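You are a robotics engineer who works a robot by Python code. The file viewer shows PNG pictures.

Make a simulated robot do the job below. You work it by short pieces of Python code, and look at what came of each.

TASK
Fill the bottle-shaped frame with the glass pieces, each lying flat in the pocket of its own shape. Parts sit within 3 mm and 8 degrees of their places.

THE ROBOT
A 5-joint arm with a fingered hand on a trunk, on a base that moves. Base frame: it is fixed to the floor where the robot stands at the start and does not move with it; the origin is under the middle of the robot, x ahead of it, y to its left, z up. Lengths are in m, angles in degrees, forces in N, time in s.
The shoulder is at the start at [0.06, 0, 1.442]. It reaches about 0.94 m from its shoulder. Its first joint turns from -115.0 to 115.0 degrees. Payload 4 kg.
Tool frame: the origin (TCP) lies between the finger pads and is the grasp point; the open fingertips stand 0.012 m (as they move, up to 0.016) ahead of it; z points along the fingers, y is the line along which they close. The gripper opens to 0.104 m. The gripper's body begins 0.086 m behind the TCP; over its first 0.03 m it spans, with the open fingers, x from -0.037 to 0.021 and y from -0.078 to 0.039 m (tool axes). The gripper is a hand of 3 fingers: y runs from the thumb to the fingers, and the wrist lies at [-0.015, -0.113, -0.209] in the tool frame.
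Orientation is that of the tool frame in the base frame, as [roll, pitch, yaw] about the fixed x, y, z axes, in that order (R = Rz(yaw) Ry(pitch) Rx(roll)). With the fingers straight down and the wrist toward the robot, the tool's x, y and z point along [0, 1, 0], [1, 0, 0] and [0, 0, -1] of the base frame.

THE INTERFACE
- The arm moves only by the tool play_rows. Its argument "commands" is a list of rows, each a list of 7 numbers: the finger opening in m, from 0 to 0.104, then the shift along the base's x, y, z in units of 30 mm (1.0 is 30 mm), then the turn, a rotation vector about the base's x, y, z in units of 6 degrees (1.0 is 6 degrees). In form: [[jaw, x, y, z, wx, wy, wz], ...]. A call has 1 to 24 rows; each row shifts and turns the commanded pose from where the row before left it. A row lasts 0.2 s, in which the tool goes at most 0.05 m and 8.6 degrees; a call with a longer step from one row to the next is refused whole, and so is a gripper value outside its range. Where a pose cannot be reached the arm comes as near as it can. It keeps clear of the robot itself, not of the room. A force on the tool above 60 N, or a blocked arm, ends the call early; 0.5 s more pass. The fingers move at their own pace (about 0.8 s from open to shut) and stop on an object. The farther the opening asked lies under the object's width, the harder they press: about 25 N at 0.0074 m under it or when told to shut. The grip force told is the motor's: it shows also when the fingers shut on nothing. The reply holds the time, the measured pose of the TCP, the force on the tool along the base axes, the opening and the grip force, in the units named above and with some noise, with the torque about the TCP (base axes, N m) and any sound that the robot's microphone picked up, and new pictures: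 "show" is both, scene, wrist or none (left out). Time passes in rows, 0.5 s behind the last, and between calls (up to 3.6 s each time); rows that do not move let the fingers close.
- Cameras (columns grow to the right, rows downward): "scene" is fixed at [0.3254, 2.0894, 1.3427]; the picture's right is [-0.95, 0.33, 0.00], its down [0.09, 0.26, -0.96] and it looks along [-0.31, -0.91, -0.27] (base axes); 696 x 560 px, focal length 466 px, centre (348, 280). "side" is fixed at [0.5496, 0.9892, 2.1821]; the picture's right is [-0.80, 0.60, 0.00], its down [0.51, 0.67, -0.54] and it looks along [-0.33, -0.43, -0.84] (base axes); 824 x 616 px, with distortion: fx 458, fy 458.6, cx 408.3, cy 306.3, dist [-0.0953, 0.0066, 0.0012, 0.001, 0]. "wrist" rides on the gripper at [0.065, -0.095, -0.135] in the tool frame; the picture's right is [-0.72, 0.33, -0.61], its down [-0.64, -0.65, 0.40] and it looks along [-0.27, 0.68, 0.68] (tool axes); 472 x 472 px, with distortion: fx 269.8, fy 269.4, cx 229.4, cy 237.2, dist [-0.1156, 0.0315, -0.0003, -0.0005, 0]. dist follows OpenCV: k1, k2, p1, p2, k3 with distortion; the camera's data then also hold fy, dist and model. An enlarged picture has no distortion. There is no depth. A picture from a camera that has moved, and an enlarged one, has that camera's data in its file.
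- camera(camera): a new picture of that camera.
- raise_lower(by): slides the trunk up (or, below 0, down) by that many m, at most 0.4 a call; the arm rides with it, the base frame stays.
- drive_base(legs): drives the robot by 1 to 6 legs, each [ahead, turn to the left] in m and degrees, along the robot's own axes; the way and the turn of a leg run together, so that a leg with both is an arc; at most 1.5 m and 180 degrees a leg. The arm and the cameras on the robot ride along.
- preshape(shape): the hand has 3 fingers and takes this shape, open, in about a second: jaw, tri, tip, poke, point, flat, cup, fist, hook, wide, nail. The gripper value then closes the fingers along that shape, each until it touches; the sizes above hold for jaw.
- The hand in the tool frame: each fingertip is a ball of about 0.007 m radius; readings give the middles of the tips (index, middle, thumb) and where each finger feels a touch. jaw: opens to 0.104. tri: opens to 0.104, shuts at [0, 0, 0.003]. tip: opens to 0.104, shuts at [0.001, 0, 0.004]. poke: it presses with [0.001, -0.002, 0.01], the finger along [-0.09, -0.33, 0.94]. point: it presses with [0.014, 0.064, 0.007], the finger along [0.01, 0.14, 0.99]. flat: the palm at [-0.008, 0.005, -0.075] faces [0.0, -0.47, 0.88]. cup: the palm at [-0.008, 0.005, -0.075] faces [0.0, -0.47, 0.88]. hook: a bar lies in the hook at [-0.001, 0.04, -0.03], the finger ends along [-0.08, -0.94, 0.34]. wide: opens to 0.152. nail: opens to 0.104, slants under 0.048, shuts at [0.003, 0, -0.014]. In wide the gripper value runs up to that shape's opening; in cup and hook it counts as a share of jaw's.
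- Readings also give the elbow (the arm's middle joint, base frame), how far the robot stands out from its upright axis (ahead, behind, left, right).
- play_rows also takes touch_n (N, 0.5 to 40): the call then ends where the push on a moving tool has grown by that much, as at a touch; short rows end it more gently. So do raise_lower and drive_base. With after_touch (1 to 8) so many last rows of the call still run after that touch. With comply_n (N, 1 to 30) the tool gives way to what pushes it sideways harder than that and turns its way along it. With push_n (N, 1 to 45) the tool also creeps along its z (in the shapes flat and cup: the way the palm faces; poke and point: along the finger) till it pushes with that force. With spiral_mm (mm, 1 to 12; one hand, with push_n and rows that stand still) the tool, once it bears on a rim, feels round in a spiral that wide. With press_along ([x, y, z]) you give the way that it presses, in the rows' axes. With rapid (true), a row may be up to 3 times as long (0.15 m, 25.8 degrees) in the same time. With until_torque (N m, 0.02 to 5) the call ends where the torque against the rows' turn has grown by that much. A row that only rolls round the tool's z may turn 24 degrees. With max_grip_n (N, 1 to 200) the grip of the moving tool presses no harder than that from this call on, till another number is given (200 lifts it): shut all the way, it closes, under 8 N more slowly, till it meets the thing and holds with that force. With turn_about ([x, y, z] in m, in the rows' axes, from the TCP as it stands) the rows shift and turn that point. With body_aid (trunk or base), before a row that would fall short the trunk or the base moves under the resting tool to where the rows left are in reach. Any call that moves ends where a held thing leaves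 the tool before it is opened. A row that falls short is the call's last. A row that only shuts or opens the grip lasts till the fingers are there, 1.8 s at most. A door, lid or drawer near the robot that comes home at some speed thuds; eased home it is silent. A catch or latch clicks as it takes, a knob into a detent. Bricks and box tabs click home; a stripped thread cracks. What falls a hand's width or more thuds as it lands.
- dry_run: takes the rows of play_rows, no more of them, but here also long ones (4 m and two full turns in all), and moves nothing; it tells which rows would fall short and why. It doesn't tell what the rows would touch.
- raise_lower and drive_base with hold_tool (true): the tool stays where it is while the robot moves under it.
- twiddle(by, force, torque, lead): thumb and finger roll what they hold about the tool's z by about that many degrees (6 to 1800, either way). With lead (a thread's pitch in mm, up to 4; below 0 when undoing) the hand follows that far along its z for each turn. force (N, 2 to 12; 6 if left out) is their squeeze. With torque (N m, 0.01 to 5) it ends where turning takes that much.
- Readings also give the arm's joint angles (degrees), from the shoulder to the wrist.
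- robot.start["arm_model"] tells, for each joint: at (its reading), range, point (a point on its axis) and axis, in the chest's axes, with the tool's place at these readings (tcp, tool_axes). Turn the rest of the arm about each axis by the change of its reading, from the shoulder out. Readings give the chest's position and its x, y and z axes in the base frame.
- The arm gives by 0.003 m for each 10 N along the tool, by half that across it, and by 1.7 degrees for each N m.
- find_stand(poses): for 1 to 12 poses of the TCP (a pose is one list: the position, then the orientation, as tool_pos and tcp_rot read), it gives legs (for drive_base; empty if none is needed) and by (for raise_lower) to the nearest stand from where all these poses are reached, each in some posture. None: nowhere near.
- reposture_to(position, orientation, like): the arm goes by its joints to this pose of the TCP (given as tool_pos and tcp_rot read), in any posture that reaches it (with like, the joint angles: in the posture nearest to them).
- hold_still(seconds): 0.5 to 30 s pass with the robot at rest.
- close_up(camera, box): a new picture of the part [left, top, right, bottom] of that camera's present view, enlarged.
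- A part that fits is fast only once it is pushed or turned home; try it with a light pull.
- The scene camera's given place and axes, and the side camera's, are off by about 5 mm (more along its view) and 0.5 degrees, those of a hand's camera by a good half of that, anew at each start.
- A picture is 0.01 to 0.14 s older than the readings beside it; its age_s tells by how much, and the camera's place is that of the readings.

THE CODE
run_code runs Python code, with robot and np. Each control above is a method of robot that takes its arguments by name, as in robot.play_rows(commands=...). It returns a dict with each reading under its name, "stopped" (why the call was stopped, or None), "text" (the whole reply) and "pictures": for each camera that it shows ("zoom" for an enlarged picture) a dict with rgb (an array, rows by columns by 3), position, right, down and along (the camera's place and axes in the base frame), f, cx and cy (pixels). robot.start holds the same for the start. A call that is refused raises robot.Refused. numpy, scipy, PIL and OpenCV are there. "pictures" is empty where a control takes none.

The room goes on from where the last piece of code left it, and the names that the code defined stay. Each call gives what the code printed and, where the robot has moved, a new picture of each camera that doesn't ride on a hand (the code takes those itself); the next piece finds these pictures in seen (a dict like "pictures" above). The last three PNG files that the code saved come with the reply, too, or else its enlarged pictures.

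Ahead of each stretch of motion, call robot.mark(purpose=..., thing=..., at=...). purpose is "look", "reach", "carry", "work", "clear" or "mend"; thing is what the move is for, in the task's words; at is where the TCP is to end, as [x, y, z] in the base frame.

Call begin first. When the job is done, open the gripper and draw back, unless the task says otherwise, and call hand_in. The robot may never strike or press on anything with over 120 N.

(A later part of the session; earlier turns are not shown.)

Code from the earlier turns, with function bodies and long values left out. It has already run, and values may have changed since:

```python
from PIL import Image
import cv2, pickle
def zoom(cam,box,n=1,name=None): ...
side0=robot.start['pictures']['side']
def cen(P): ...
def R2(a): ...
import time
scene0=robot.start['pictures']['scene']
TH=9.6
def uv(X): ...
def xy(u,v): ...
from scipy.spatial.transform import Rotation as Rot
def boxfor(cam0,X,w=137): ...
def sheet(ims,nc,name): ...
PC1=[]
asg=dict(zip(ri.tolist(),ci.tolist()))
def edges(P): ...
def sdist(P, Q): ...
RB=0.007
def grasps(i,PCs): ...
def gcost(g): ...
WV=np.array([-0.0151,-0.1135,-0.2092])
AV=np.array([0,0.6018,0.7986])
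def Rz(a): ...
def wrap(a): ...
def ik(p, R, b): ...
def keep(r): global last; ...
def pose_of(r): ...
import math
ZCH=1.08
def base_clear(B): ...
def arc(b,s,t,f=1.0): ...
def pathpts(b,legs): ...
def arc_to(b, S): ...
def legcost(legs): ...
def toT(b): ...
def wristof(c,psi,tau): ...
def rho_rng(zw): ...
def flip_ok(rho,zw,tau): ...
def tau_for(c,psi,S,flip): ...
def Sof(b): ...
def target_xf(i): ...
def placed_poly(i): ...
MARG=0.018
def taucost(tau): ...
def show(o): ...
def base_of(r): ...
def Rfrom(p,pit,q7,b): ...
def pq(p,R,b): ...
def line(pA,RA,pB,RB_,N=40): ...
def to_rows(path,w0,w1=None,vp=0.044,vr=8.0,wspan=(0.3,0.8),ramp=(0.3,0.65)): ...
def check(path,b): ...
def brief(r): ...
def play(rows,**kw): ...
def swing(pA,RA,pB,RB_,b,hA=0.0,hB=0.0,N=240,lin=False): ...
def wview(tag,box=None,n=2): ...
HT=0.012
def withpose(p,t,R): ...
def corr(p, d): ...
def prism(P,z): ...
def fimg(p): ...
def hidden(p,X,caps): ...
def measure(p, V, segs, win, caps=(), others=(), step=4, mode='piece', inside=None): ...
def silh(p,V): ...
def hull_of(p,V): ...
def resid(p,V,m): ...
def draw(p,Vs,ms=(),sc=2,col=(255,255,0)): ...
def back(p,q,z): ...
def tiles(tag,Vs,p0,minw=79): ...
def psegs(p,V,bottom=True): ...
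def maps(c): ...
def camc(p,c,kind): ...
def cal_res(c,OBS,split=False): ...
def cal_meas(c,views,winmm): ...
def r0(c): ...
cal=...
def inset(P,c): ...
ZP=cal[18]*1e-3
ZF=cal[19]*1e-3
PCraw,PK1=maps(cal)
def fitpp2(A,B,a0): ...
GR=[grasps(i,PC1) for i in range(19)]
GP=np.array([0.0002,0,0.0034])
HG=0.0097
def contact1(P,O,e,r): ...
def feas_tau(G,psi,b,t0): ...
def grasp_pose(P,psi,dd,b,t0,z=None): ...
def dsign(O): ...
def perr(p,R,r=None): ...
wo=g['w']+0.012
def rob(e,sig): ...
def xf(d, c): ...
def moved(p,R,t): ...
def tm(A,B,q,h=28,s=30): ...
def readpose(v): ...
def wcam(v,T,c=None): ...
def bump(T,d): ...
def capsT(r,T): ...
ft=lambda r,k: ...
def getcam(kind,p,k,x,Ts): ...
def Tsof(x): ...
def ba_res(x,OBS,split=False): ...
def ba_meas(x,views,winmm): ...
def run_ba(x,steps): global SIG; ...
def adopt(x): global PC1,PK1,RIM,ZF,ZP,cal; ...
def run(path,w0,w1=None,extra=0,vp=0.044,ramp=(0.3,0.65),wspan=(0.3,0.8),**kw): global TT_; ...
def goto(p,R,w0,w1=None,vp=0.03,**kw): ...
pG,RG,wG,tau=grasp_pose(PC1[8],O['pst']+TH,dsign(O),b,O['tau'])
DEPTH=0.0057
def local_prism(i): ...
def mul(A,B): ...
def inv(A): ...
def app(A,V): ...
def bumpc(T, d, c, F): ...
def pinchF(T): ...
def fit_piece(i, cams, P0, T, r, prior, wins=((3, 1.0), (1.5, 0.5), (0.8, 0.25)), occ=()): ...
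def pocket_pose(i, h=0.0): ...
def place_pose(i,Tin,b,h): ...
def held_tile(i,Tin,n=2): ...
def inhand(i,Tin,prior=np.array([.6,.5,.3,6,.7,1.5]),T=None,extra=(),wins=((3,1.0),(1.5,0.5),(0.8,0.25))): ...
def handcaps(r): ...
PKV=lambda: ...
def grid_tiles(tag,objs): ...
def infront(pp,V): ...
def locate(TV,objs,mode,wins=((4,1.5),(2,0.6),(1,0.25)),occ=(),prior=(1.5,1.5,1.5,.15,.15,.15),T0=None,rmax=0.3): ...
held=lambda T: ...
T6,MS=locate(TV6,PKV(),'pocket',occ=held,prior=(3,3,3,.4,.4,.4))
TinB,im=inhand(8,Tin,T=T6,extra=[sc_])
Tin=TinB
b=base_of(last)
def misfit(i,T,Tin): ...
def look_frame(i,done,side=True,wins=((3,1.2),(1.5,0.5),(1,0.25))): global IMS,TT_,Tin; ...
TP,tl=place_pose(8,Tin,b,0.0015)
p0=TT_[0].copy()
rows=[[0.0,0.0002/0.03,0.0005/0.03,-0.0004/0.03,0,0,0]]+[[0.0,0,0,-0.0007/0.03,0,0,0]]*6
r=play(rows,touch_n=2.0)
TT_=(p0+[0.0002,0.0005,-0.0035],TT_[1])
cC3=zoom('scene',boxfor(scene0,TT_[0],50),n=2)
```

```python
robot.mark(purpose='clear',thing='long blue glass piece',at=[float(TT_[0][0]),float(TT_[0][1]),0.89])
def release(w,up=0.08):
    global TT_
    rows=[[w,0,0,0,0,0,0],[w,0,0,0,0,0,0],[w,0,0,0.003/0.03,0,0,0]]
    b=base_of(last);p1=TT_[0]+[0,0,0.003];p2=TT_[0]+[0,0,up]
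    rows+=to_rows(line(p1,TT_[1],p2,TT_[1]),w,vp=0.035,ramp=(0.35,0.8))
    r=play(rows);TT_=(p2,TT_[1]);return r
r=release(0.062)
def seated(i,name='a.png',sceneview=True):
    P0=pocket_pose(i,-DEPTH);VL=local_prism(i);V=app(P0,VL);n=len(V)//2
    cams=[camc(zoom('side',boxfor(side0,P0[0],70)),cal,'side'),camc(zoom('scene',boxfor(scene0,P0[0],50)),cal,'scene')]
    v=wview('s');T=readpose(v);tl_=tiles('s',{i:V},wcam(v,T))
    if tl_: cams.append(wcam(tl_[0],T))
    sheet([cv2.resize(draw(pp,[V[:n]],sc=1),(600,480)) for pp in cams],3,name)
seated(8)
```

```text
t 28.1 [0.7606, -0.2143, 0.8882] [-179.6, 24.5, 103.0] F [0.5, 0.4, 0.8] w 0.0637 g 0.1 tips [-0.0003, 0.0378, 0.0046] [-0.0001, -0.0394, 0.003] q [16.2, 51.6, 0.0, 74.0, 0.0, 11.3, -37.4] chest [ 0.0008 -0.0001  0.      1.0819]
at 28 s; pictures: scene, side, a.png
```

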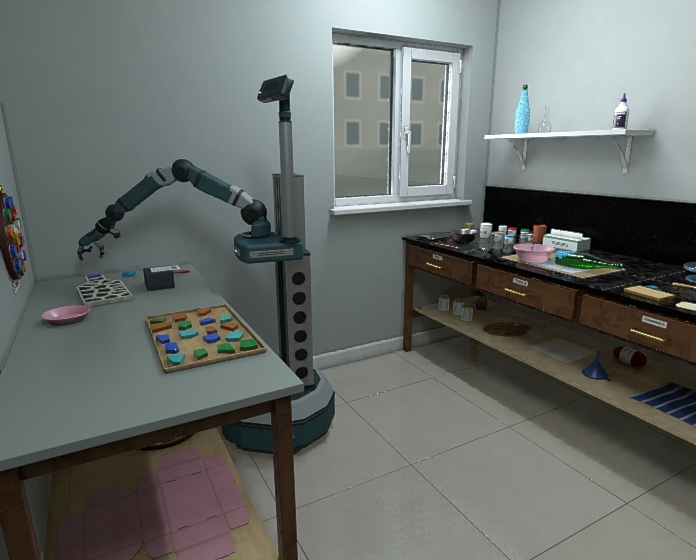

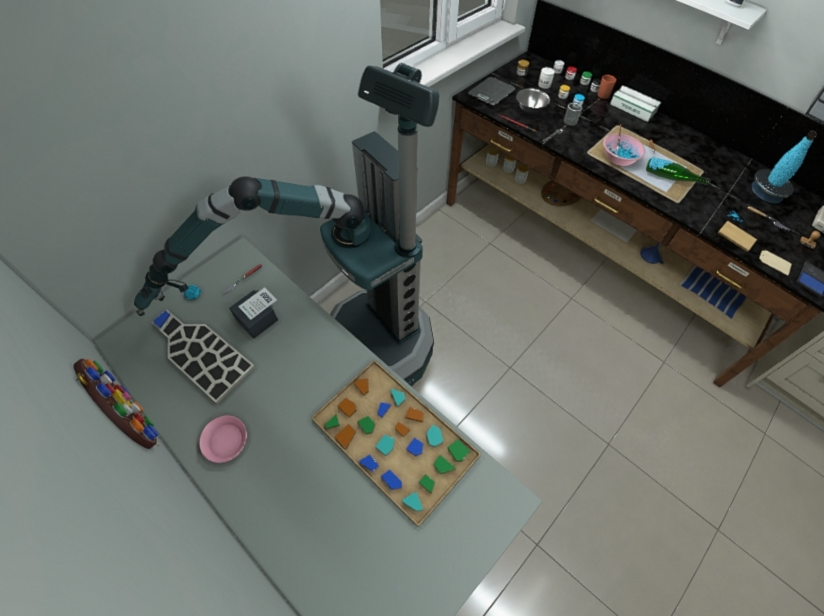

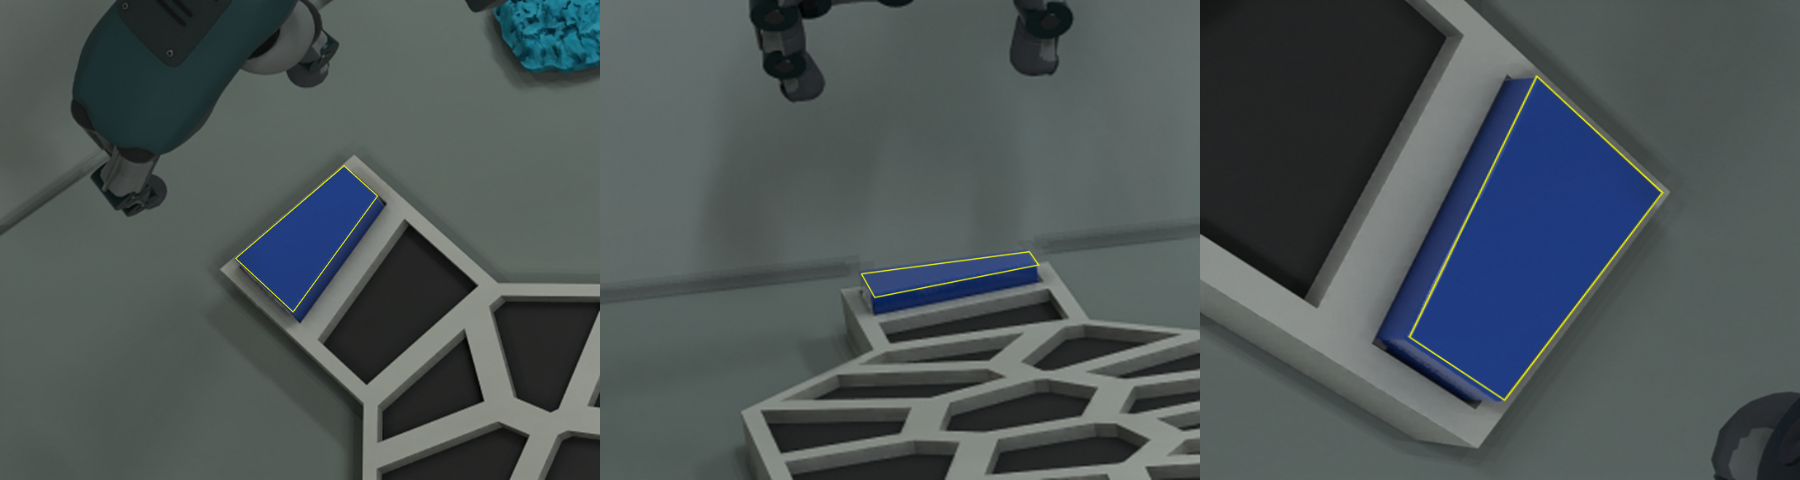

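```python
DONE=[8];LEFT=[j for j in range(19) if j!=8]
ZG=ZP-HT+HG+0.0034
RECT=[(0.340,1.2,-0.6,0.97),(0.295,0.35,0.94,1.01),(0.295,0.35,-0.6,-0.38),(-2,2,-1,-0.467),(1.0,2,-1,3),(-2,-1.05,-1,3),(0.92,1.0,0.94,1.01)]
def arc_c(b,C):
    h=math.radians(b[2]);dx=C[0]-b[0];dy=C[1]-b[1];x=dx*math.cos(h)+dy*math.sin(h);y=-dx*math.sin(h)+dy*math.cos(h)
    if abs(x)<1e-6: return None
    t=2*math.atan(y/x);c=x*math.cos(t/2)+y*math.sin(t/2);return (c/np.sinc(t/2/math.pi),math.degrees(t))
def moves_to(b,W,az,r0,r1,rng,kind):
    rho=r1-(r1-r0)*rng.random()**1.5;S=W-rho*np.array([math.cos(math.radians(az)),math.sin(math.radians(az))])
    if S[0]>0.12 and S[1]<1.15 or S[1]<-0.24: return None
    legs=[];bb=b;corner=(b[0]>0.06)!=(S[0]>0.12)
    def add(l):
        nonlocal bb
        legs.append(l);bb=arc(bb,*l)
    if kind in(1,4):
        add((0.,rng.uniform(-130,130)) if rng.random()<0.5 else (rng.uniform(-1.0,1.0),rng.normal(0,40)))
    if corner or (kind==2):
        C=(rng.uniform(-0.45,0.05),rng.uniform(0.8,1.6)) if corner else (rng.uniform(-0.45,0),rng.uniform(min(b[1],S[1])-0.1,max(b[1],S[1])+0.1))
        l=arc_c(bb,C)
        if l is None or abs(l[0])>1.5 or abs(l[1])>120: return None
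        add(l)
    if kind in(3,4):
        h=az+rng.uniform(-104,104);C=S-0.06*np.array([math.cos(math.radians(h)),math.sin(math.radians(h))]);l=arc_c(bb,C)
        if l is None or abs(l[0])>1.5 or abs(l[1])>120: return None
        add(l);add((0.,wrap(h-bb[2])))
    else:
        l=arc_to(bb,S)
        if l is None or abs(l[0])>1.5 or abs(l[1])>140: return None
        add(l)
    if abs(wrap(az-bb[2]))>105: return None
    return legs,bb,rho
def pathok(b,legs,m=None):
    if not legs: return True
    m=m or MARG;P=pathpts(b,legs);return base_clear(P[-1])>=m and base_clear(P[1:])>=min(m,base_clear(b)-0.002)
def stand_exists(W,az,r0,r1):
    S=W-r1*np.array([math.cos(math.radians(az)),math.sin(math.radians(az))]);S2=W-r0*np.array([math.cos(math.radians(az)),math.sin(math.radians(az))])
    return (S[0]<0.09 or S[1]>1.2) and max(S[1],S2[1])>-0.22
def endc(b2): return (wrap(b2[2]+70)/70)**2
def place_opts(b1,W,af,zw,rng,n,bound=1e9,mismax=4.,endcost=endc):
    r0,r1=rho_rng(zw);d=W-Sof(b1);mis=wrap(af-math.degrees(math.atan2(d[1],d[0])));opts=[];res=[]
    if abs(mis)<mismax+1 and np.linalg.norm(d)<r1 and abs(wrap(af-b1[2]))<108: opts.append(([],b1,np.linalg.norm(d),mis))
    for k in range(n):
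        mis=0 if k%2 else rng.uniform(-mismax,mismax)
        m=moves_to(b1,W,af-mis,0.45,r1-0.012,rng,rng.choice([0,0,1,2,3,4]))
        if m: opts.append((*m,mis))
    opts=sorted([(legcost(o[0])+(o[3]/2.0)**2+endcost(o[1]),o) for o in opts],key=lambda x:x[0])
    for c,o in opts:
        if c>bound: break
        if pathok(b1,o[0]): return c,o
    return None
def cands(i,left,done,gmax=3.0):
    th,ca,cb=target_xf(i);G=[];nb=[placed_poly(j) for j in done]
    for g in GR[i]:
        cl=min(g['cl'][19],min([g['cl'][j] for j in left if j!=i]+[1]))
        if cl<0.003: continue
        c=gcost(g)+max(0,0.005-cl)/0.002
        if c>gmax: continue
        Bf=(np.array([g['B1'],g['B2']])-ca)@R2(th).T+cb
        nbd=np.min([sdist(P,Bf)[0] for P in nb],0)-RB if nb else np.ones(2)
        c+=0.3*(nbd<0.002).sum()+2.0*(nbd<0.002).all();G.append((c,g,Bf,nbd,cl))
    return G
def plan(i,b,left,done,n=6000,seed=0,taumax=36,gmax=3.0,endcost=endc,only=None,mismax=4.):
    rng=np.random.default_rng(seed);th,ca,cb=target_xf(i);G=cands(i,left,done,gmax)
    if only: G=[x for x in G if only(x[1])]
    if not G: return []
    pr=np.exp(-np.array([x[0] for x in G])*1.2);pr/=pr.sum();out=[];best=1e9;idx=rng.choice(len(G),n,p=pr)
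    for it in range(n):
        gc,g,Bf,nbd,cl=G[idx[it]]
        psf=(g['al']+th-TH+110)%180-110;pst=psf-th
        ct=uv((g['B1']+g['B2'])/2);cf=uv(Bf.mean(0));flip=int(rng.random()<0.5);stay=rng.random()<0.1
        tau=tau_for(ct,pst,Sof(b),flip) if stay else rng.uniform(-taumax,taumax)
        if tau is None or abs(tau)>taumax: continue
        c0=gc*3+taucost(tau)*2+3*flip
        if c0>best: continue
        W,zw,a=wristof(ct,pst,tau);a+=180*flip;r0,r1=rho_rng(zw);Wf,_,af=wristof(cf,psf,tau)
        if not any(stand_exists(Wf,af+m,0.45,r1-0.012) for m in(-mismax,mismax)): continue
        if stay:
            rho=np.linalg.norm(W-Sof(b))
            if not(r0<rho<r1) or abs(wrap(a-b[2]))>108: continue
            ms=[([],b,rho)]
        else:
            if not stand_exists(W,a,r0,r1-0.015): continue
            ms=[moves_to(b,W,a,r0+0.02,r1-0.015,rng,k) for k in(0,0,1,1,1,2,3,3,4)];ms=sorted([m for m in ms if m],key=lambda m:legcost(m[0]))
        for l1,b1,rho in ms:
            c=c0+legcost(l1)
            if c>best: break
            if flip and not flip_ok(rho,zw,tau): continue
            if not pathok(b,l1): continue
            res=place_opts(b1,Wf,af,zw,rng,40,best+0.5-c,mismax,endcost)
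            if res:
                cc=c+res[0];l2,b2,rf,mis=res[1];best=min(best,cc)
                out.append(dict(i=i,cost=cc,g=g,gc=gc,tau=tau,flip=flip,pst=pst,psf=psf,l1=l1,l2=l2,b1=b1,b2=b2,at=wrap(a),af=af,rt=rho,rf=rf,mis=mis,nbd=nbd,cl=cl))
            break
    return sorted(out,key=lambda o:o['cost'])
GR=[grasps(i,PC1) for i in range(19)]
t0=time.time();bT=toT(base_of(last))
for i in LEFT:
    o=plan(i,bT,LEFT,DONE,n=4000)
    show(o[0]) if o else print(i,'none')
print(time.time()-t0)
```

```text
p0 cost 20.2 g 1.4(a14 off5 vm7 cl8) tau -31 flip 0 psf 35 az 31/1 rho 0.65/0.58 mis 2.3 [[-0.05, -59.46], [-0.39, 0.68]] [ -0.18   0.4  -68.38] [[0.55, -17.92]] [ -0.06  -0.14 -86.3 ]
p1 cost 25.8 g 0.6(a14 off1 vm8 cl12) tau 25 flip 0 psf -42 az -83/-13 rho 0.64/0.60 mis 0.0 [[-1.19, -118.16], [-0.98, -39.65]] [   0.45    1.44 -167.41] [[0.62, 32.11], [1.31, 94.37]] [ -0.05  -0.02 -40.93]
p2 cost 38.0 g 2.2(a21 off5 vm7 cl11) tau -3 flip 0 psf 8 az -91/4 rho 0.59/0.57 mis 0.6 [[0.0, -13.5], [-1.13, -88.76], [-1.16, -92.67], [0.0, 91.24]] [   0.57    1.33 -113.29] [[0.0, -98.63], [0.86, 117.51], [1.13, 10.42]] [ -0.05  -0.13 -83.99]
3 none
4 none
5 none
p6 cost 9.8 g 0.0(a3 off1 vm14 cl7) tau 3 flip 0 psf 2 az -2/6 rho 0.61/0.66 mis 0.0 [[0.0, -35.19], [-0.62, -37.42]] [ -0.27   0.54 -82.2 ] [[0.63, 15.08]] [ -0.1   -0.06 -67.12]
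p7 cost 35.1 g 0.9(a14 off0 vm6 cl21) tau 13 flip 0 psf -18 az -77/-1 rho 0.65/0.65 mis 0.0 [[-1.27, -116.49], [-0.73, -46.22], [0.0, 139.05]] [  0.21   1.34 -33.25] [[-0.38, 110.49], [-1.38, 25.97]] [ -0.08  -0.14 103.21]
p9 cost 17.3 g 0.8(a4 off5 vm10 cl16) tau -9 flip 1 psf 10 az -6/-2 rho 0.64/0.54 mis 0.0 [[-0.13, -74.89], [-0.77, -15.37]] [ -0.05   0.86 -99.87] [[0.76, 18.95]] [ -0.06   0.1  -80.91]
p10 cost 15.1 g 0.3(a10 off1 vm8 cl12) tau -10 flip 1 psf 1 az -11/-12 rho 0.60/0.65 mis 0.0 [[0.0, -53.23], [-0.81, -46.95]] [  -0.05    0.78 -109.78] [[0.55, 30.18]] [ -0.09   0.24 -79.6 ]
p11 cost 21.6 g 1.3(a19 off3 vm17 cl10) tau 32 flip 1 psf -72 az 47/-37 rho 0.60/0.50 mis -1.0 [[-0.69, -19.04], [0.7, 59.51]] [ 0.02  0.24 30.88] [] [ 0.02  0.24 30.88]
p12 cost 7.4 g 0.6(a14 off0 vm8 cl15) tau 4 flip 0 psf -6 az 26/-1 rho 0.66/0.64 mis 0.0 [[-0.38, -31.23]] [ -0.34   0.16 -40.83] [[0.25, -10.37]] [ -0.17  -0.02 -51.2 ]
p13 cost 12.4 g 2.1(a19 off5 vm7 cl4) tau -12 flip 0 psf 18 az 50/3 rho 0.38/0.52 mis 0.0 [] [ 0.  -0.  -9.6] [[-0.08, -68.85], [0.21, 1.16]] [ -0.01  -0.15 -77.29]
p14 cost 12.5 g 1.4(a5 off1 vm3 cl14) tau -20 flip 0 psf 3 az 62/-22 rho 0.43/0.66 mis 0.0 [] [ 0.  -0.  -9.6] [[-0.03, -52.62], [-0.34, -29.56]] [ -0.1    0.34 -91.79]
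p15 cost 6.2 g 0.1(a4 off1 vm22 cl10) tau 6 flip 0 psf 3 az 34/11 rho 0.65/0.65 mis 0.0 [[-0.37, -30.85]] [ -0.33   0.15 -40.45] [[0.4, -10.77]] [ -0.05  -0.13 -51.22]
p16 cost 12.9 g 0.0(a2 off0 vm14 cl11) tau 7 flip 0 psf -8 az -25/1 rho 0.48/0.66 mis 0.0 [[0.0, -49.66], [-0.98, -37.09]] [ -0.2    0.94 -96.35] [[1.08, 23.7]] [ -0.1   -0.13 -72.65]
p17 cost 16.5 g 0.2(a6 off1 vm13 cl10) tau -10 flip 1 psf 0 az -17/-13 rho 0.65/0.66 mis 0.0 [[-0.15, -56.42], [-0.88, -51.34]] [  -0.09    0.94 -117.37] [[0.91, 61.4]] [ -0.04   0.08 -55.97]
18 none
23.640538454055786
at 28 s; pictures: none, as the robot has not moved
```

```python
BOX=(0.385,0.535,-0.165,-0.028,0.868)
HP=np.array([[0,0.04,0.004],[0,-0.04,0.004],[0.03,0,0.008],[-0.03,0,0.008],[0.065,-0.095,-0.135],[0.03,-0.10,-0.16],[-0.012,0.038,-0.029],[0,-0.04,-0.09],[-0.012,-0.06,-0.14],list(WV)]);HR=np.array([.012,.012,.012,.012,.028,.02,.012,.025,.035,.045])
def env_clear(Ts):
    P=np.array([app(T,HP) for T in Ts]);Q=P[...,:2]@R2(TH);u,v,z=Q[...,0],Q[...,1],P[...,2]
    dx=np.maximum(np.maximum(BOX[0]-u,u-BOX[1]),0);dy=np.maximum(np.maximum(BOX[2]-v,v-BOX[3]),0);dz=np.maximum(z-BOX[4],0)
    box=(np.sqrt(dx**2+dy**2+dz**2)-HR).min();wall=min((v+0.467-HR).min(),(0.95-u-HR).min(),(u+1.0-HR).min())
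    return box,wall
def baseT(bw): return np.array([bw[0],bw[1],0.]),Rz(bw[2])
def toW(bT): return np.r_[xy(bT[0],bT[1]),bT[2]+TH,ZCH+0.0019]
def ride_clear(T,b,legs):
    loc=mul(inv(baseT(b)),T);return env_clear([mul(baseT(toW(x)),loc) for x in pathpts(toT(b),legs)])
def lifted(T,b,z):
    p=np.r_[T[0][:2],z];return p,Rfrom(p,*pq(*T,b),b)
def run_long(path,w0,w1=None,**kw):
    n=len(to_rows(path,w0,w1,vp=0.048))
    if n<=24: return run(path,w0,w1,vp=0.048,**kw)
    if len(to_rows(path,w0,w1,vp=0.0495,vr=8.4,ramp=(0.4,0.8)))<=24:
        global TT_
        r=play(to_rows(path,w0,w1,vp=0.0495,vr=8.4,ramp=(0.4,0.8)));TT_=pose_of(r) if r['stopped'] else path[-1];return r
    k=len(path)//2;r=run(path[:k+1],w0,w1,vp=0.048)
    if r['stopped']: return r
    return run(path[k:],w0 if w1 is None else w1,vp=0.048,**kw)
def dry(path,w):
    rows=to_rows(path,w,vp=0.048);k=-(-len(rows)//24)
    if k>1: rows=to_rows(path,w,vp=0.048*k*1.1,vr=8*k*1.1)
    t=robot.dry_run(commands=rows)['text'].split('\n')[0];return t
def safe(path,w,need=0.015):
    b=base_of(last);c=check(path,b);e=env_clear(path[::4]+[path[-1]]);t=dry(path,w)
    print('  ',c,'box %.3f wall %.3f'%e,t)
    assert 'LIMIT' not in c and 'OUT' not in c and min(e)>need and t.startswith('every row'),'path not safe'
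def prepare_ride(Tend,bendT,legs,w0,w1=None):
    # bring the arm to a pose in which it can ride, as near to the next job's pose as the walls allow
    b=base_of(last);Tl=mul(baseT(b),mul(inv(baseT(toW(bendT))),Tend))
    for f in(1,0,0.85,0.7,0.55,0.4,0.25):
        for z in(0.875,0.93):
            A=lifted(TT_,b,max(z,TT_[0][2]) if f==0 else z);B=lifted(Tl,b,z);pp=swing(*A,*B,b,lin=True,N=21);T=pp[int(round(f*20))]
            bx,wl=ride_clear(T,b,legs)
            if bx<0.035 or wl<0.06: continue
            if f==0 and TT_[0][2]>z-0.005: print('ride as is');return
            path=line(*TT_,*T) if f==0 else swing(*TT_,*T,b,hA=max(0.0,0.9-TT_[0][2])*1.3,hB=0.0)
            if min(env_clear(path[::4]))<0.02 or 'q min' not in check(path,b) or 'LIMIT' in check(path,b): continue
            print('ride f',f,'z',z,'box %.2f wall %.2f'%(bx,wl));safe(path,w0);run_long(path,w0,w1);return
    raise Exception('no ride pose')
def drive(legs):
    global TT_
    b=base_of(last);loc=mul(inv(baseT(b)),TT_);exp=pathpts(toT(b),legs)[-1]
    r=keep(robot.drive_base(legs=[[float(s),float(t)] for s,t in legs]));brief(r);b2=base_of(r)
    e=toT(b2)-exp;print('   landed',toT(b2).round(3),'error',(e[:2]*1e3).round(0),round(wrap(e[2]),1),'clear %.3f'%base_clear(toT(b2)))
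    T=mul(baseT(b2),loc);pr=pose_of(r);TT_=((T[0]+pr[0])/2,pr[1]);return r
def pieces_now(skip=None): return {j:prism(PC1[j],ZP) for j in LEFT if j!=skip}
def look_tray(skip=None):
    global TT_
    objs=pieces_now(skip);v,TV=grid_tiles('t',objs)
    occ=[prism(PC1[skip],ZP)] if skip is not None else []
    T,MS=locate(TV,objs,'piece',occ=occ,prior=(1.2,1.2,1.0,.12,.12,.12));print('   true-aim',((T[0]-TT_[0])*1e3).round(2));return T,MS
def approach(O,w0):
    global wo,pG,RG,wG
    i=O['i'];b=base_of(last)
    pG,RG,wG,tau=grasp_pose(PC1[i],O['pst']+TH,dsign(O),b,O['tau']);wo=wG+2*min(0.006,max(O['cl']-0.0015,0.002))
    print('grasp tau %.1f w %.1f'%(tau,wG*1e3),ik(pG,RG,b)[0].round(0))
    pB=pG+[0,0,0.016];far=np.linalg.norm((pB-TT_[0])[:2])
    path=swing(*TT_,pB,RG,b,hA=(max(0.0,0.89-TT_[0][2])*1.3 if far>0.08 else -0.01),hB=0.07 if far>0.08 else 0.025)
    safe(path,w0);return run_long(path,w0,wo)
o=plan(14,bT,LEFT,DONE,n=12000,seed=2)
for x in o[:3]: show(x)
O=o[0];print(O['g']['B1'],O['g']['B2'],O['g']['d'])
```

```text
p14 cost 12.5 g 1.4(a5 off1 vm3 cl14) tau -19 flip 0 psf 3 az 63/-20 rho 0.46/0.66 mis 0.0 [[0.01, -27.36]] [  0.01  -0.01 -36.96] [[-0.36, -73.44]] [  -0.08    0.32 -110.4 ]
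p14 cost 12.7 g 1.4(a5 off1 vm3 cl14) tau -20 flip 0 psf 3 az 62/-22 rho 0.43/0.63 mis -0.5 [] [ 0.  -0.  -9.6] [[-0.06, -76.27], [-0.29, 15.06]] [ -0.09   0.32 -70.81]
p14 cost 14.7 g 1.4(a5 off1 vm3 cl14) tau -20 flip 0 psf 3 az 62/-22 rho 0.43/0.65 mis 0.0 [] [ 0.  -0.  -9.6] [[-0.42, -116.69], [0.0, 78.18]] [ -0.13   0.32 -48.11]
[0.242  0.5596] [0.2493 0.4901] -0.001
at 28 s; pictures: none, as the robot has not moved
```

```python
O=[x for x in o if not x['l1']][0]
NAMES={0:'big teal triangle',1:'long blue pentagon',2:'blue piece by the far rim',3:'big orange trapezoid',4:'small green piece',5:'orange pentagon',6:'green pentagon',7:'teal hexagon',8:'long blue piece',9:'green trapezoid',10:'blue pentagon',11:'small orange piece',12:'small blue piece',13:'orange wedge',14:'small teal triangle',15:'orange trapezoid',16:'big teal hexagon',17:'big green trapezoid',18:'big green pentagon'}
def mark(purpose,i,at): robot.mark(purpose=purpose,thing='glass piece: '+NAMES[i],at=[round(float(x),4) for x in at])
mark('reach',14,np.r_[cen(PC1[14]),ZG])
r=approach(O,0.062)
TT_,MS=look_tray()
def over_tray(name='a.png'):
    v=wview('x',[60,130,340,410],n=1);Image.fromarray(draw(wcam(v,TT_),[V[:len(V)//2] for V in pieces_now().values()])).save(name)
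over_tray()
```

```text
grasp tau -20.3 w 55.9 [-71.  42. 115. -18. -32.]
   q min [-71.  35.  74. -16. -37.] max [ 16.  52. 116.  11. -32.] box 0.114 wall 0.086 every row is in reach
t 33.3 [0.2441, 0.5246, 0.8158] [179.7, 20.1, -174.5] F [0.7, 0.0, 0.1] w 0.0694 g 0.1 tips [0.0004, 0.0413, 0.004] [0.0, -0.0425, 0.0033] q [-71.3, 39.1, 0.0, 115.8, 0.0, -16.7, -31.1] chest [0.0007 0.0001 0.     1.0819] 
   read-aim [-0.59 -0.13  1.11] [ 0.26  0.24 -0.4 ]
locate [-0.96  0.96 -0.51 -0.   -0.06 -0.05] sd [0.19 0.15 0.19 0.05 0.06 0.06] n 293 med 0.04 mad 0.07 out 0.00
   true-aim [-1.57  1.3  -0.41]
at 33 s; pictures: scene, side, a.png
```

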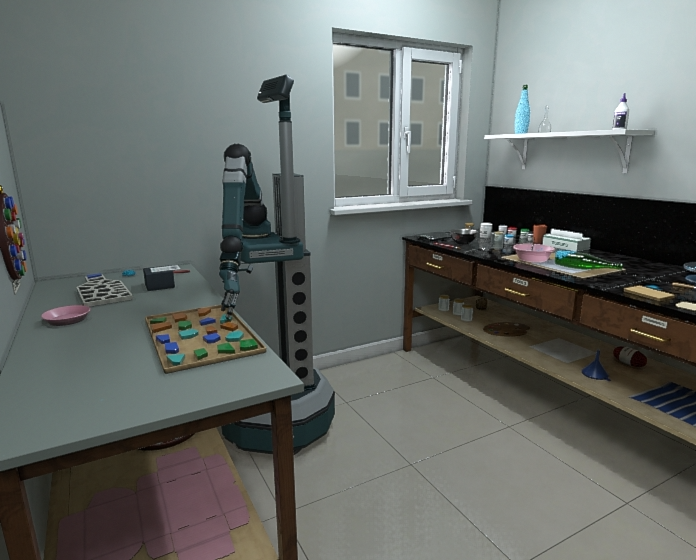

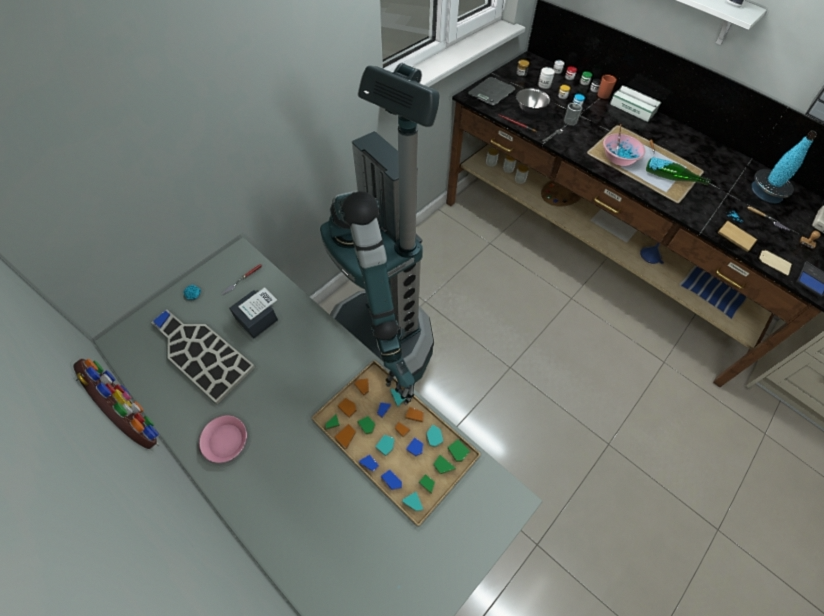

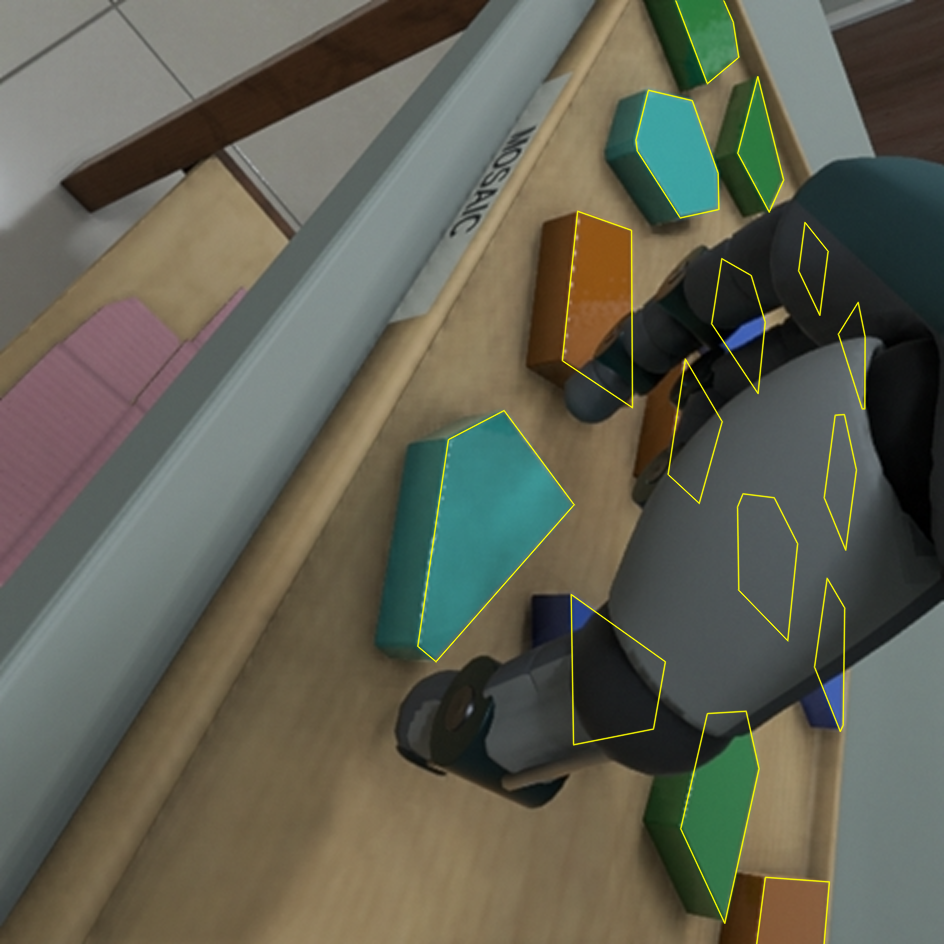

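```python
GRIP=8
def pinch(O,careful=False):
    global TT_,Tin,IMS
    i=O['i'];rows=to_rows(line(*TT_,pG,RG),wo,vp=0.008,ramp=(0.6,1))
    # take up the sideways error in the first row, before the tips pass the top
    lat=(pG-TT_[0])[:2]/0.03
    for k,row in enumerate(rows): row[1:3]=[float(x) for x in lat] if k==0 else [0.,0.]
    if careful:
        play(rows+[[wo,0,0,0,0,0,0]]);TT_=(pG,RG);TT_,_=look_tray();dp=(pG-TT_[0])
        rows=[[wo,*map(float,0.7*dp/0.03),0,0,0]] if np.abs(dp).max()>0.0007 else []
    r=play(rows+[[0.0,0,0,0,0,0,0]],max_grip_n=GRIP);TT_=(pG,RG);print('   touch',r.get('touch'))
    return after_pinch(i)
def after_pinch(i):
    global TT_,Tin,IMS
    P0=(np.r_[cen(PC1[i]),ZP],np.eye(3))
    try: TT_,_=look_tray(skip=i)
    except Exception as ex: print('no landmarks',ex);T=readpose(wview('x'));TT_=((TT_[0]+T[0])/2,T[1])
    ex=[]
    for cam,c0,w in(('side',side0,100),('scene',scene0,90)):
        s_=zoom(cam,boxfor(c0,P0[0],w));fimg(s_);ex.append(camc(s_,cal,cam))
    z=held_tile(i,mul(inv(TT_),P0));fimg(z);cams=[wcam(z,TT_),ex[0]]
    P,MS=fit_piece(i,cams,P0,TT_,last,np.array([2,1.5,.25,.5,.4,4]))
    Tin=mul(inv(TT_),P);V=app(P,local_prism(i));n=len(V)//2
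    IMS=[cv2.resize(draw(pp,[V[:n]],[m],sc=1),(600,500)) for pp,m in zip(cams+[ex[1]],MS+[[]])];sheet(IMS,3,'a.png')
    G=TT_[0]+TT_[1]@GP;print('   pinch height over underside %.1f'%((G[2]-(P[0][2]-HT))*1e3))
pinch(O,careful=True)
```

```text
t 34.2 [0.2434, 0.5249, 0.8003] [179.7, 20.5, -173.9] F [0.2, -0.4, 0.6] w 0.0694 g 0.0 tips [0.0004, 0.0413, 0.004] [0.0, -0.0425, 0.0033] q [-71.3, 41.2, 0.0, 115.4, 0.0, -18.4, -31.8] chest [0.0008 0.0001 0.     1.0819] 
locate [ 0.11 -0.35 -0.18 -0.14 -0.07 -0.05] sd [0.22 0.16 0.19 0.05 0.06 0.07] n 278 med 0.01 mad 0.07 out 0.06
   true-aim [-0.86  0.33  1.15]
t 35.9 [0.2453, 0.5231, 0.7987] [179.9, 20.7, -173.9] F [0.0, 0.2, 0.5] w 0.0513 g 8.1 tips [-0.0004, 0.032, 0.0042] [0.0002, -0.0346, 0.0036] q [-71.1, 41.4, 0.0, 115.5, 0.0, -18.6, -31.9] chest [0.0008 0.0001 0.     1.0819] 
   touch [[0.0003, 0.0265, 0.0037], None, [-0.0001, -0.0288, 0.0029]]
locate [ 0.32  0.62 -0.34  0.   -0.02 -0.07] sd [0.31 0.18 0.22 0.06 0.06 0.08] n 198 med 0.04 mad 0.07 out 0.00
   true-aim [ 0.26 -0.92 -0.64]
piece [-2.47 -0.11 -0.03  0.02  0.12 -0.52] sd [0.34 0.2  0.19 0.44 0.35 0.71] n [60, 4] med 0.03 mad 0.04 out 0.00
   pinch height over underside 9.1
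at 36 s; pictures: scene, side, a.png
```

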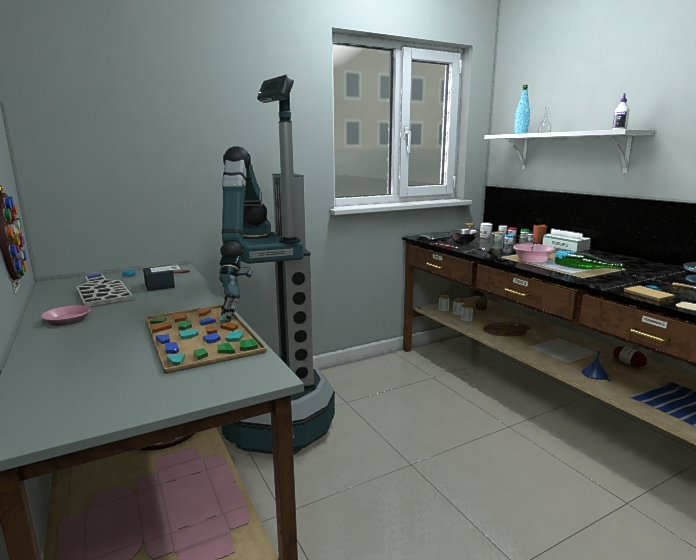

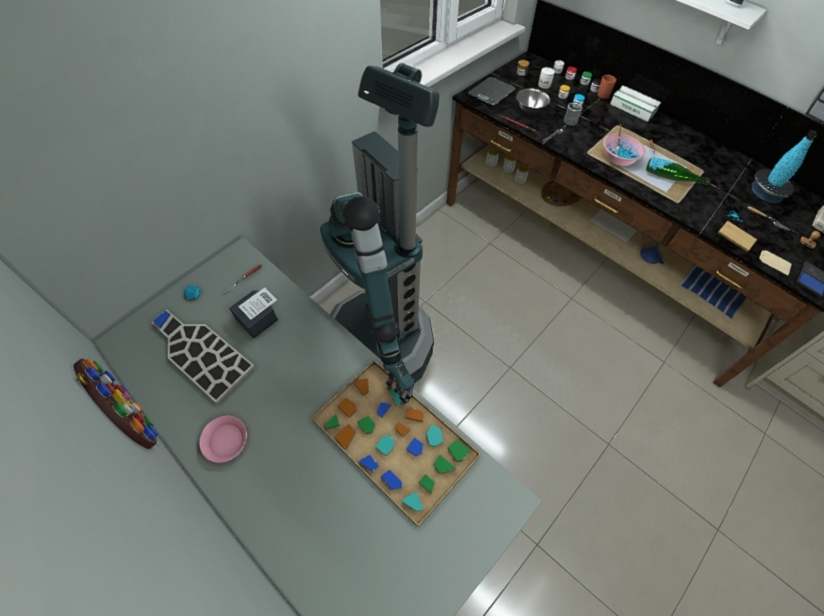

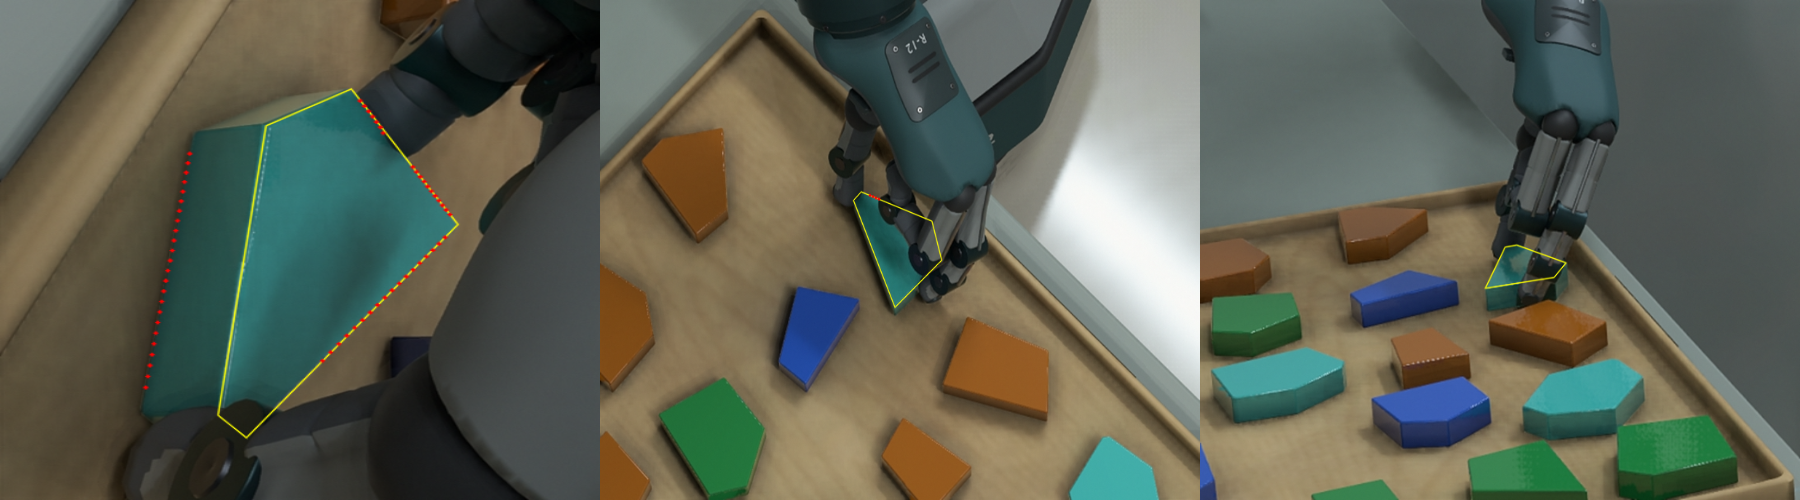

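```python
GP=np.array([0.0002,-0.001,0.0034])
def plan_place(i,n=30000,seed=0,endcost=endc,mismax=3.,marg=0.03):
    global MARG
    T=mul(pocket_pose(i,0.003),inv(Tin));W=T[0]+T[1]@WV;a=T[1]@AV;af=np.degrees(np.arctan2(a[1],a[0]))-TH
    m0=MARG;MARG=marg
    res=place_opts(toT(base_of(last)),uv(W),af,W[2],np.random.default_rng(seed),n,1e9,mismax,endcost);MARG=m0
    c,(legs,b2,rho,mis)=res;print('place plan cost %.1f az %.1f rho %.2f mis %.1f'%(c,af,rho,mis),np.round(legs,3).tolist(),b2.round(3),'clear %.3f'%base_clear(b2));return legs,b2
def carry(i,legs,b2):
    Tp,tl=place_pose(i,Tin,toW(b2),0.006);mark('carry',i,Tp[0])
    if legs: prepare_ride(Tp,b2,legs,0.0);drive(legs)
def hover(i,h=0.007):
    b=base_of(last);Tp,tl=place_pose(i,Tin,b,h);print('tilt %.1f'%tl,ik(*Tp,b)[0].round(0));assert abs(tl)<6
    far=np.linalg.norm((Tp[0]-TT_[0])[:2])
    path=swing(*TT_,*Tp,b,hA=(max(0.0,0.90-TT_[0][2])*1.3 if far>0.08 else -0.01),hB=0.08 if far>0.08 else 0.025)
    safe(path,0.0);rows=to_rows(path,0.0,vp=0.048)
    return run_long(path,0.0) if len(rows)>22 else run(path,0.0,vp=0.048 if far>0.08 else 0.025,extra=2)
legs,b2=plan_place(14)
carry(14,legs,b2)
Tin,IMS=inhand(14,Tin);Image.fromarray(IMS[0]).save('a.png')
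print(place_pose(14,Tin,base_of(last),0.006)[1])
```

```text
place plan cost 5.5 az -21.6 rho 0.66 mis 0.0 [[-0.027, -52.624], [-0.337, -27.668]] [ -0.101   0.34  -89.893] clear 0.113
ride f 1 z 0.875 box 0.04 wall 0.11
   q min [-71.  34.  50. -19. -32.] max [-68.  65. 116.  23. -32.] box 0.388 wall 0.433 every row is in reach
t 38.2 [0.357, 0.7306, 0.8757] [-179.7, 20.5, -176.6] F [0.2, 0.0, -1.2] w 0.051 g 7.6 tips [-0.0004, 0.032, 0.0042] [0.0002, -0.0346, 0.0036] q [-68.3, 64.9, 0.0, 49.8, 0.0, 24.0, -32.0] chest [0.0009 0.0002 0.     1.0819] 
   read-aim [-0.55 -0.8   0.7 ] [-0.5   0.16 -0.06]
t 42.8 [0.6232, 0.0783, 0.8755] [-179.9, 20.5, 102.5] F [-0.5, -0.9, 0.1] w 0.0504 g 8.6 tips [-0.0004, 0.032, 0.0042] [0.0001, -0.0345, 0.0037] q [-68.3, 64.7, 0.0, 50.2, 0.0, 23.6, -32.0] chest [ -0.1537   0.3153 -80.857    1.0812] 
   landed [ -0.099   0.337 -90.457] error [ 2. -3.] -0.6 clear 0.111
piece [ 0.13 -0.08  0.02  0.02  0.08  0.  ] sd [0.36 0.27 0.25 0.95 0.56 0.77] n [59] med 0.02 mad 0.03 out 0.02
0.15360970347262975
at 43 s; pictures: scene, side, a.png
```

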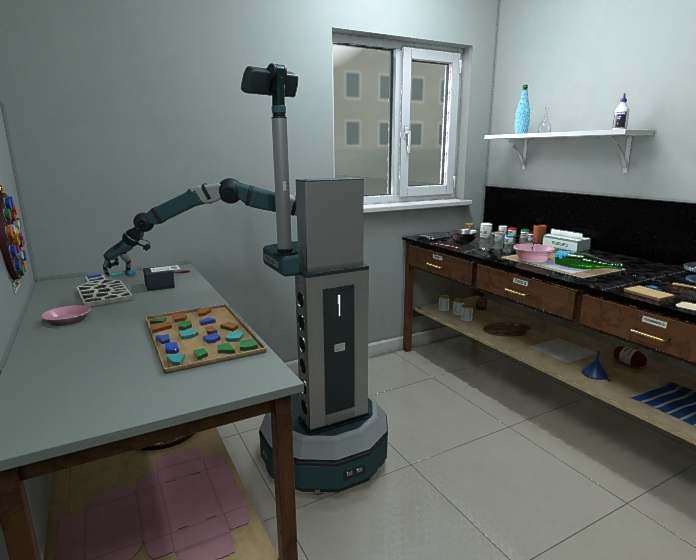

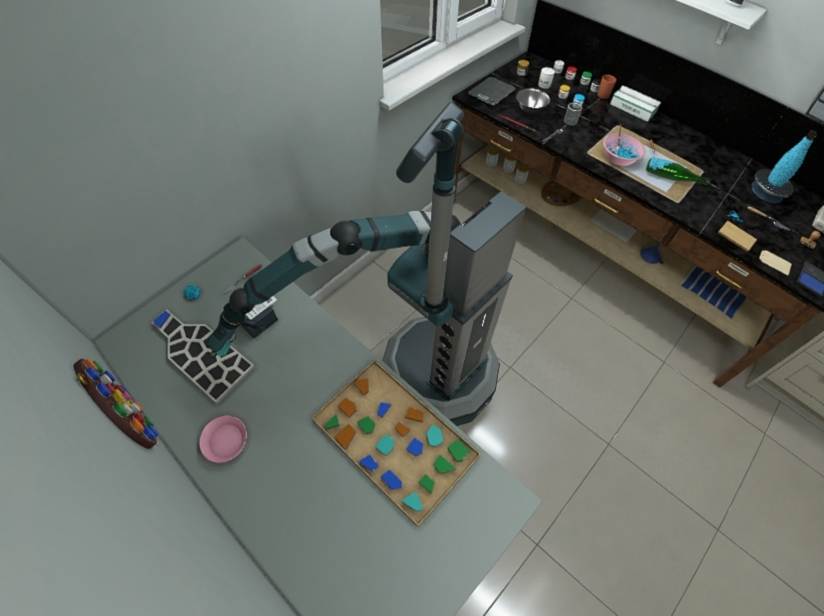

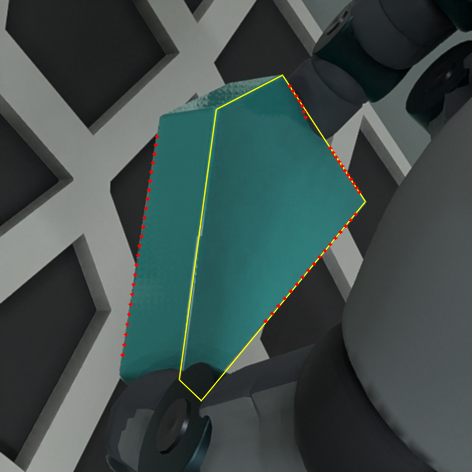

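```python
look_frame(14,DONE,side=False,wins=((5,2),(3,1),(1.5,0.5),(1,0.25)))
r=hover(14,0.005)
look_frame(14,DONE);Image.fromarray(IMS[0]).save('a.png');Image.fromarray(IMS[1]).save('b.png')
```

```text
locate [ 0.54 -0.04 -0.21 -0.11 -0.11 -0.02] sd [0.12 0.09 0.18 0.05 0.07 0.04] n 629 med -0.02 mad 0.04 out 0.00
   true-aim [-0.44  0.18 -0.39] [-0.17 -0.1  -0.  ]
piece [ 0.07 -0.   -0.02 -0.08  0.08 -0.1 ] sd [0.35 0.27 0.25 0.95 0.56 0.76] n [60] med 0.03 mad 0.03 out 0.02
   off [ -0.87 -10.85  63.65] rot [-0.14  0.37 -0.7 ] gaps [  8.55  -3.12 -10.29   4.27  11.66] low 63.5
tilt -0.0 [-69.  70.  50.  18. -32.]
   q min [-69.  65.  50.  18. -32.] max [-68.  70.  51.  23. -32.] box 0.041 wall 0.267 every row is in reach
t 44.4 [0.6245, 0.0892, 0.8187] [179.8, 20.8, 102.9] F [0.5, -0.7, -0.7] w 0.0504 g 8.3 tips [-0.0004, 0.032, 0.0042] [0.0001, -0.0345, 0.0037] q [-69.1, 69.9, 0.0, 50.0, 0.0, 18.1, -31.9] chest [ -0.1538   0.3155 -80.857    1.0812] 
   read-aim [ 0.09 -0.64  2.5 ] [-0.15  0.14 -0.19]
locate [ 0.79  0.71 -1.16  0.   -0.14  0.01] sd [0.16 0.09 0.16 0.04 0.06 0.05] n 524 med -0.01 mad 0.04 out 0.02
   true-aim [ 0.33 -0.09  0.84] [-0.08 -0.03 -0.07]
piece [ 0.16  0.03 -0.01 -0.06  0.19 -0.24] sd [0.26 0.2  0.21 0.88 0.51 0.64] n [59, 30] med 0.03 mad 0.05 out 0.00
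   off [ 0.47 -0.06  5.82] rot [-0.23  0.13 -0.31] gaps [1.18 1.38 0.8  0.46 0.9 ] low 5.7
at 44 s; pictures: scene, side, a.png, b.png
```

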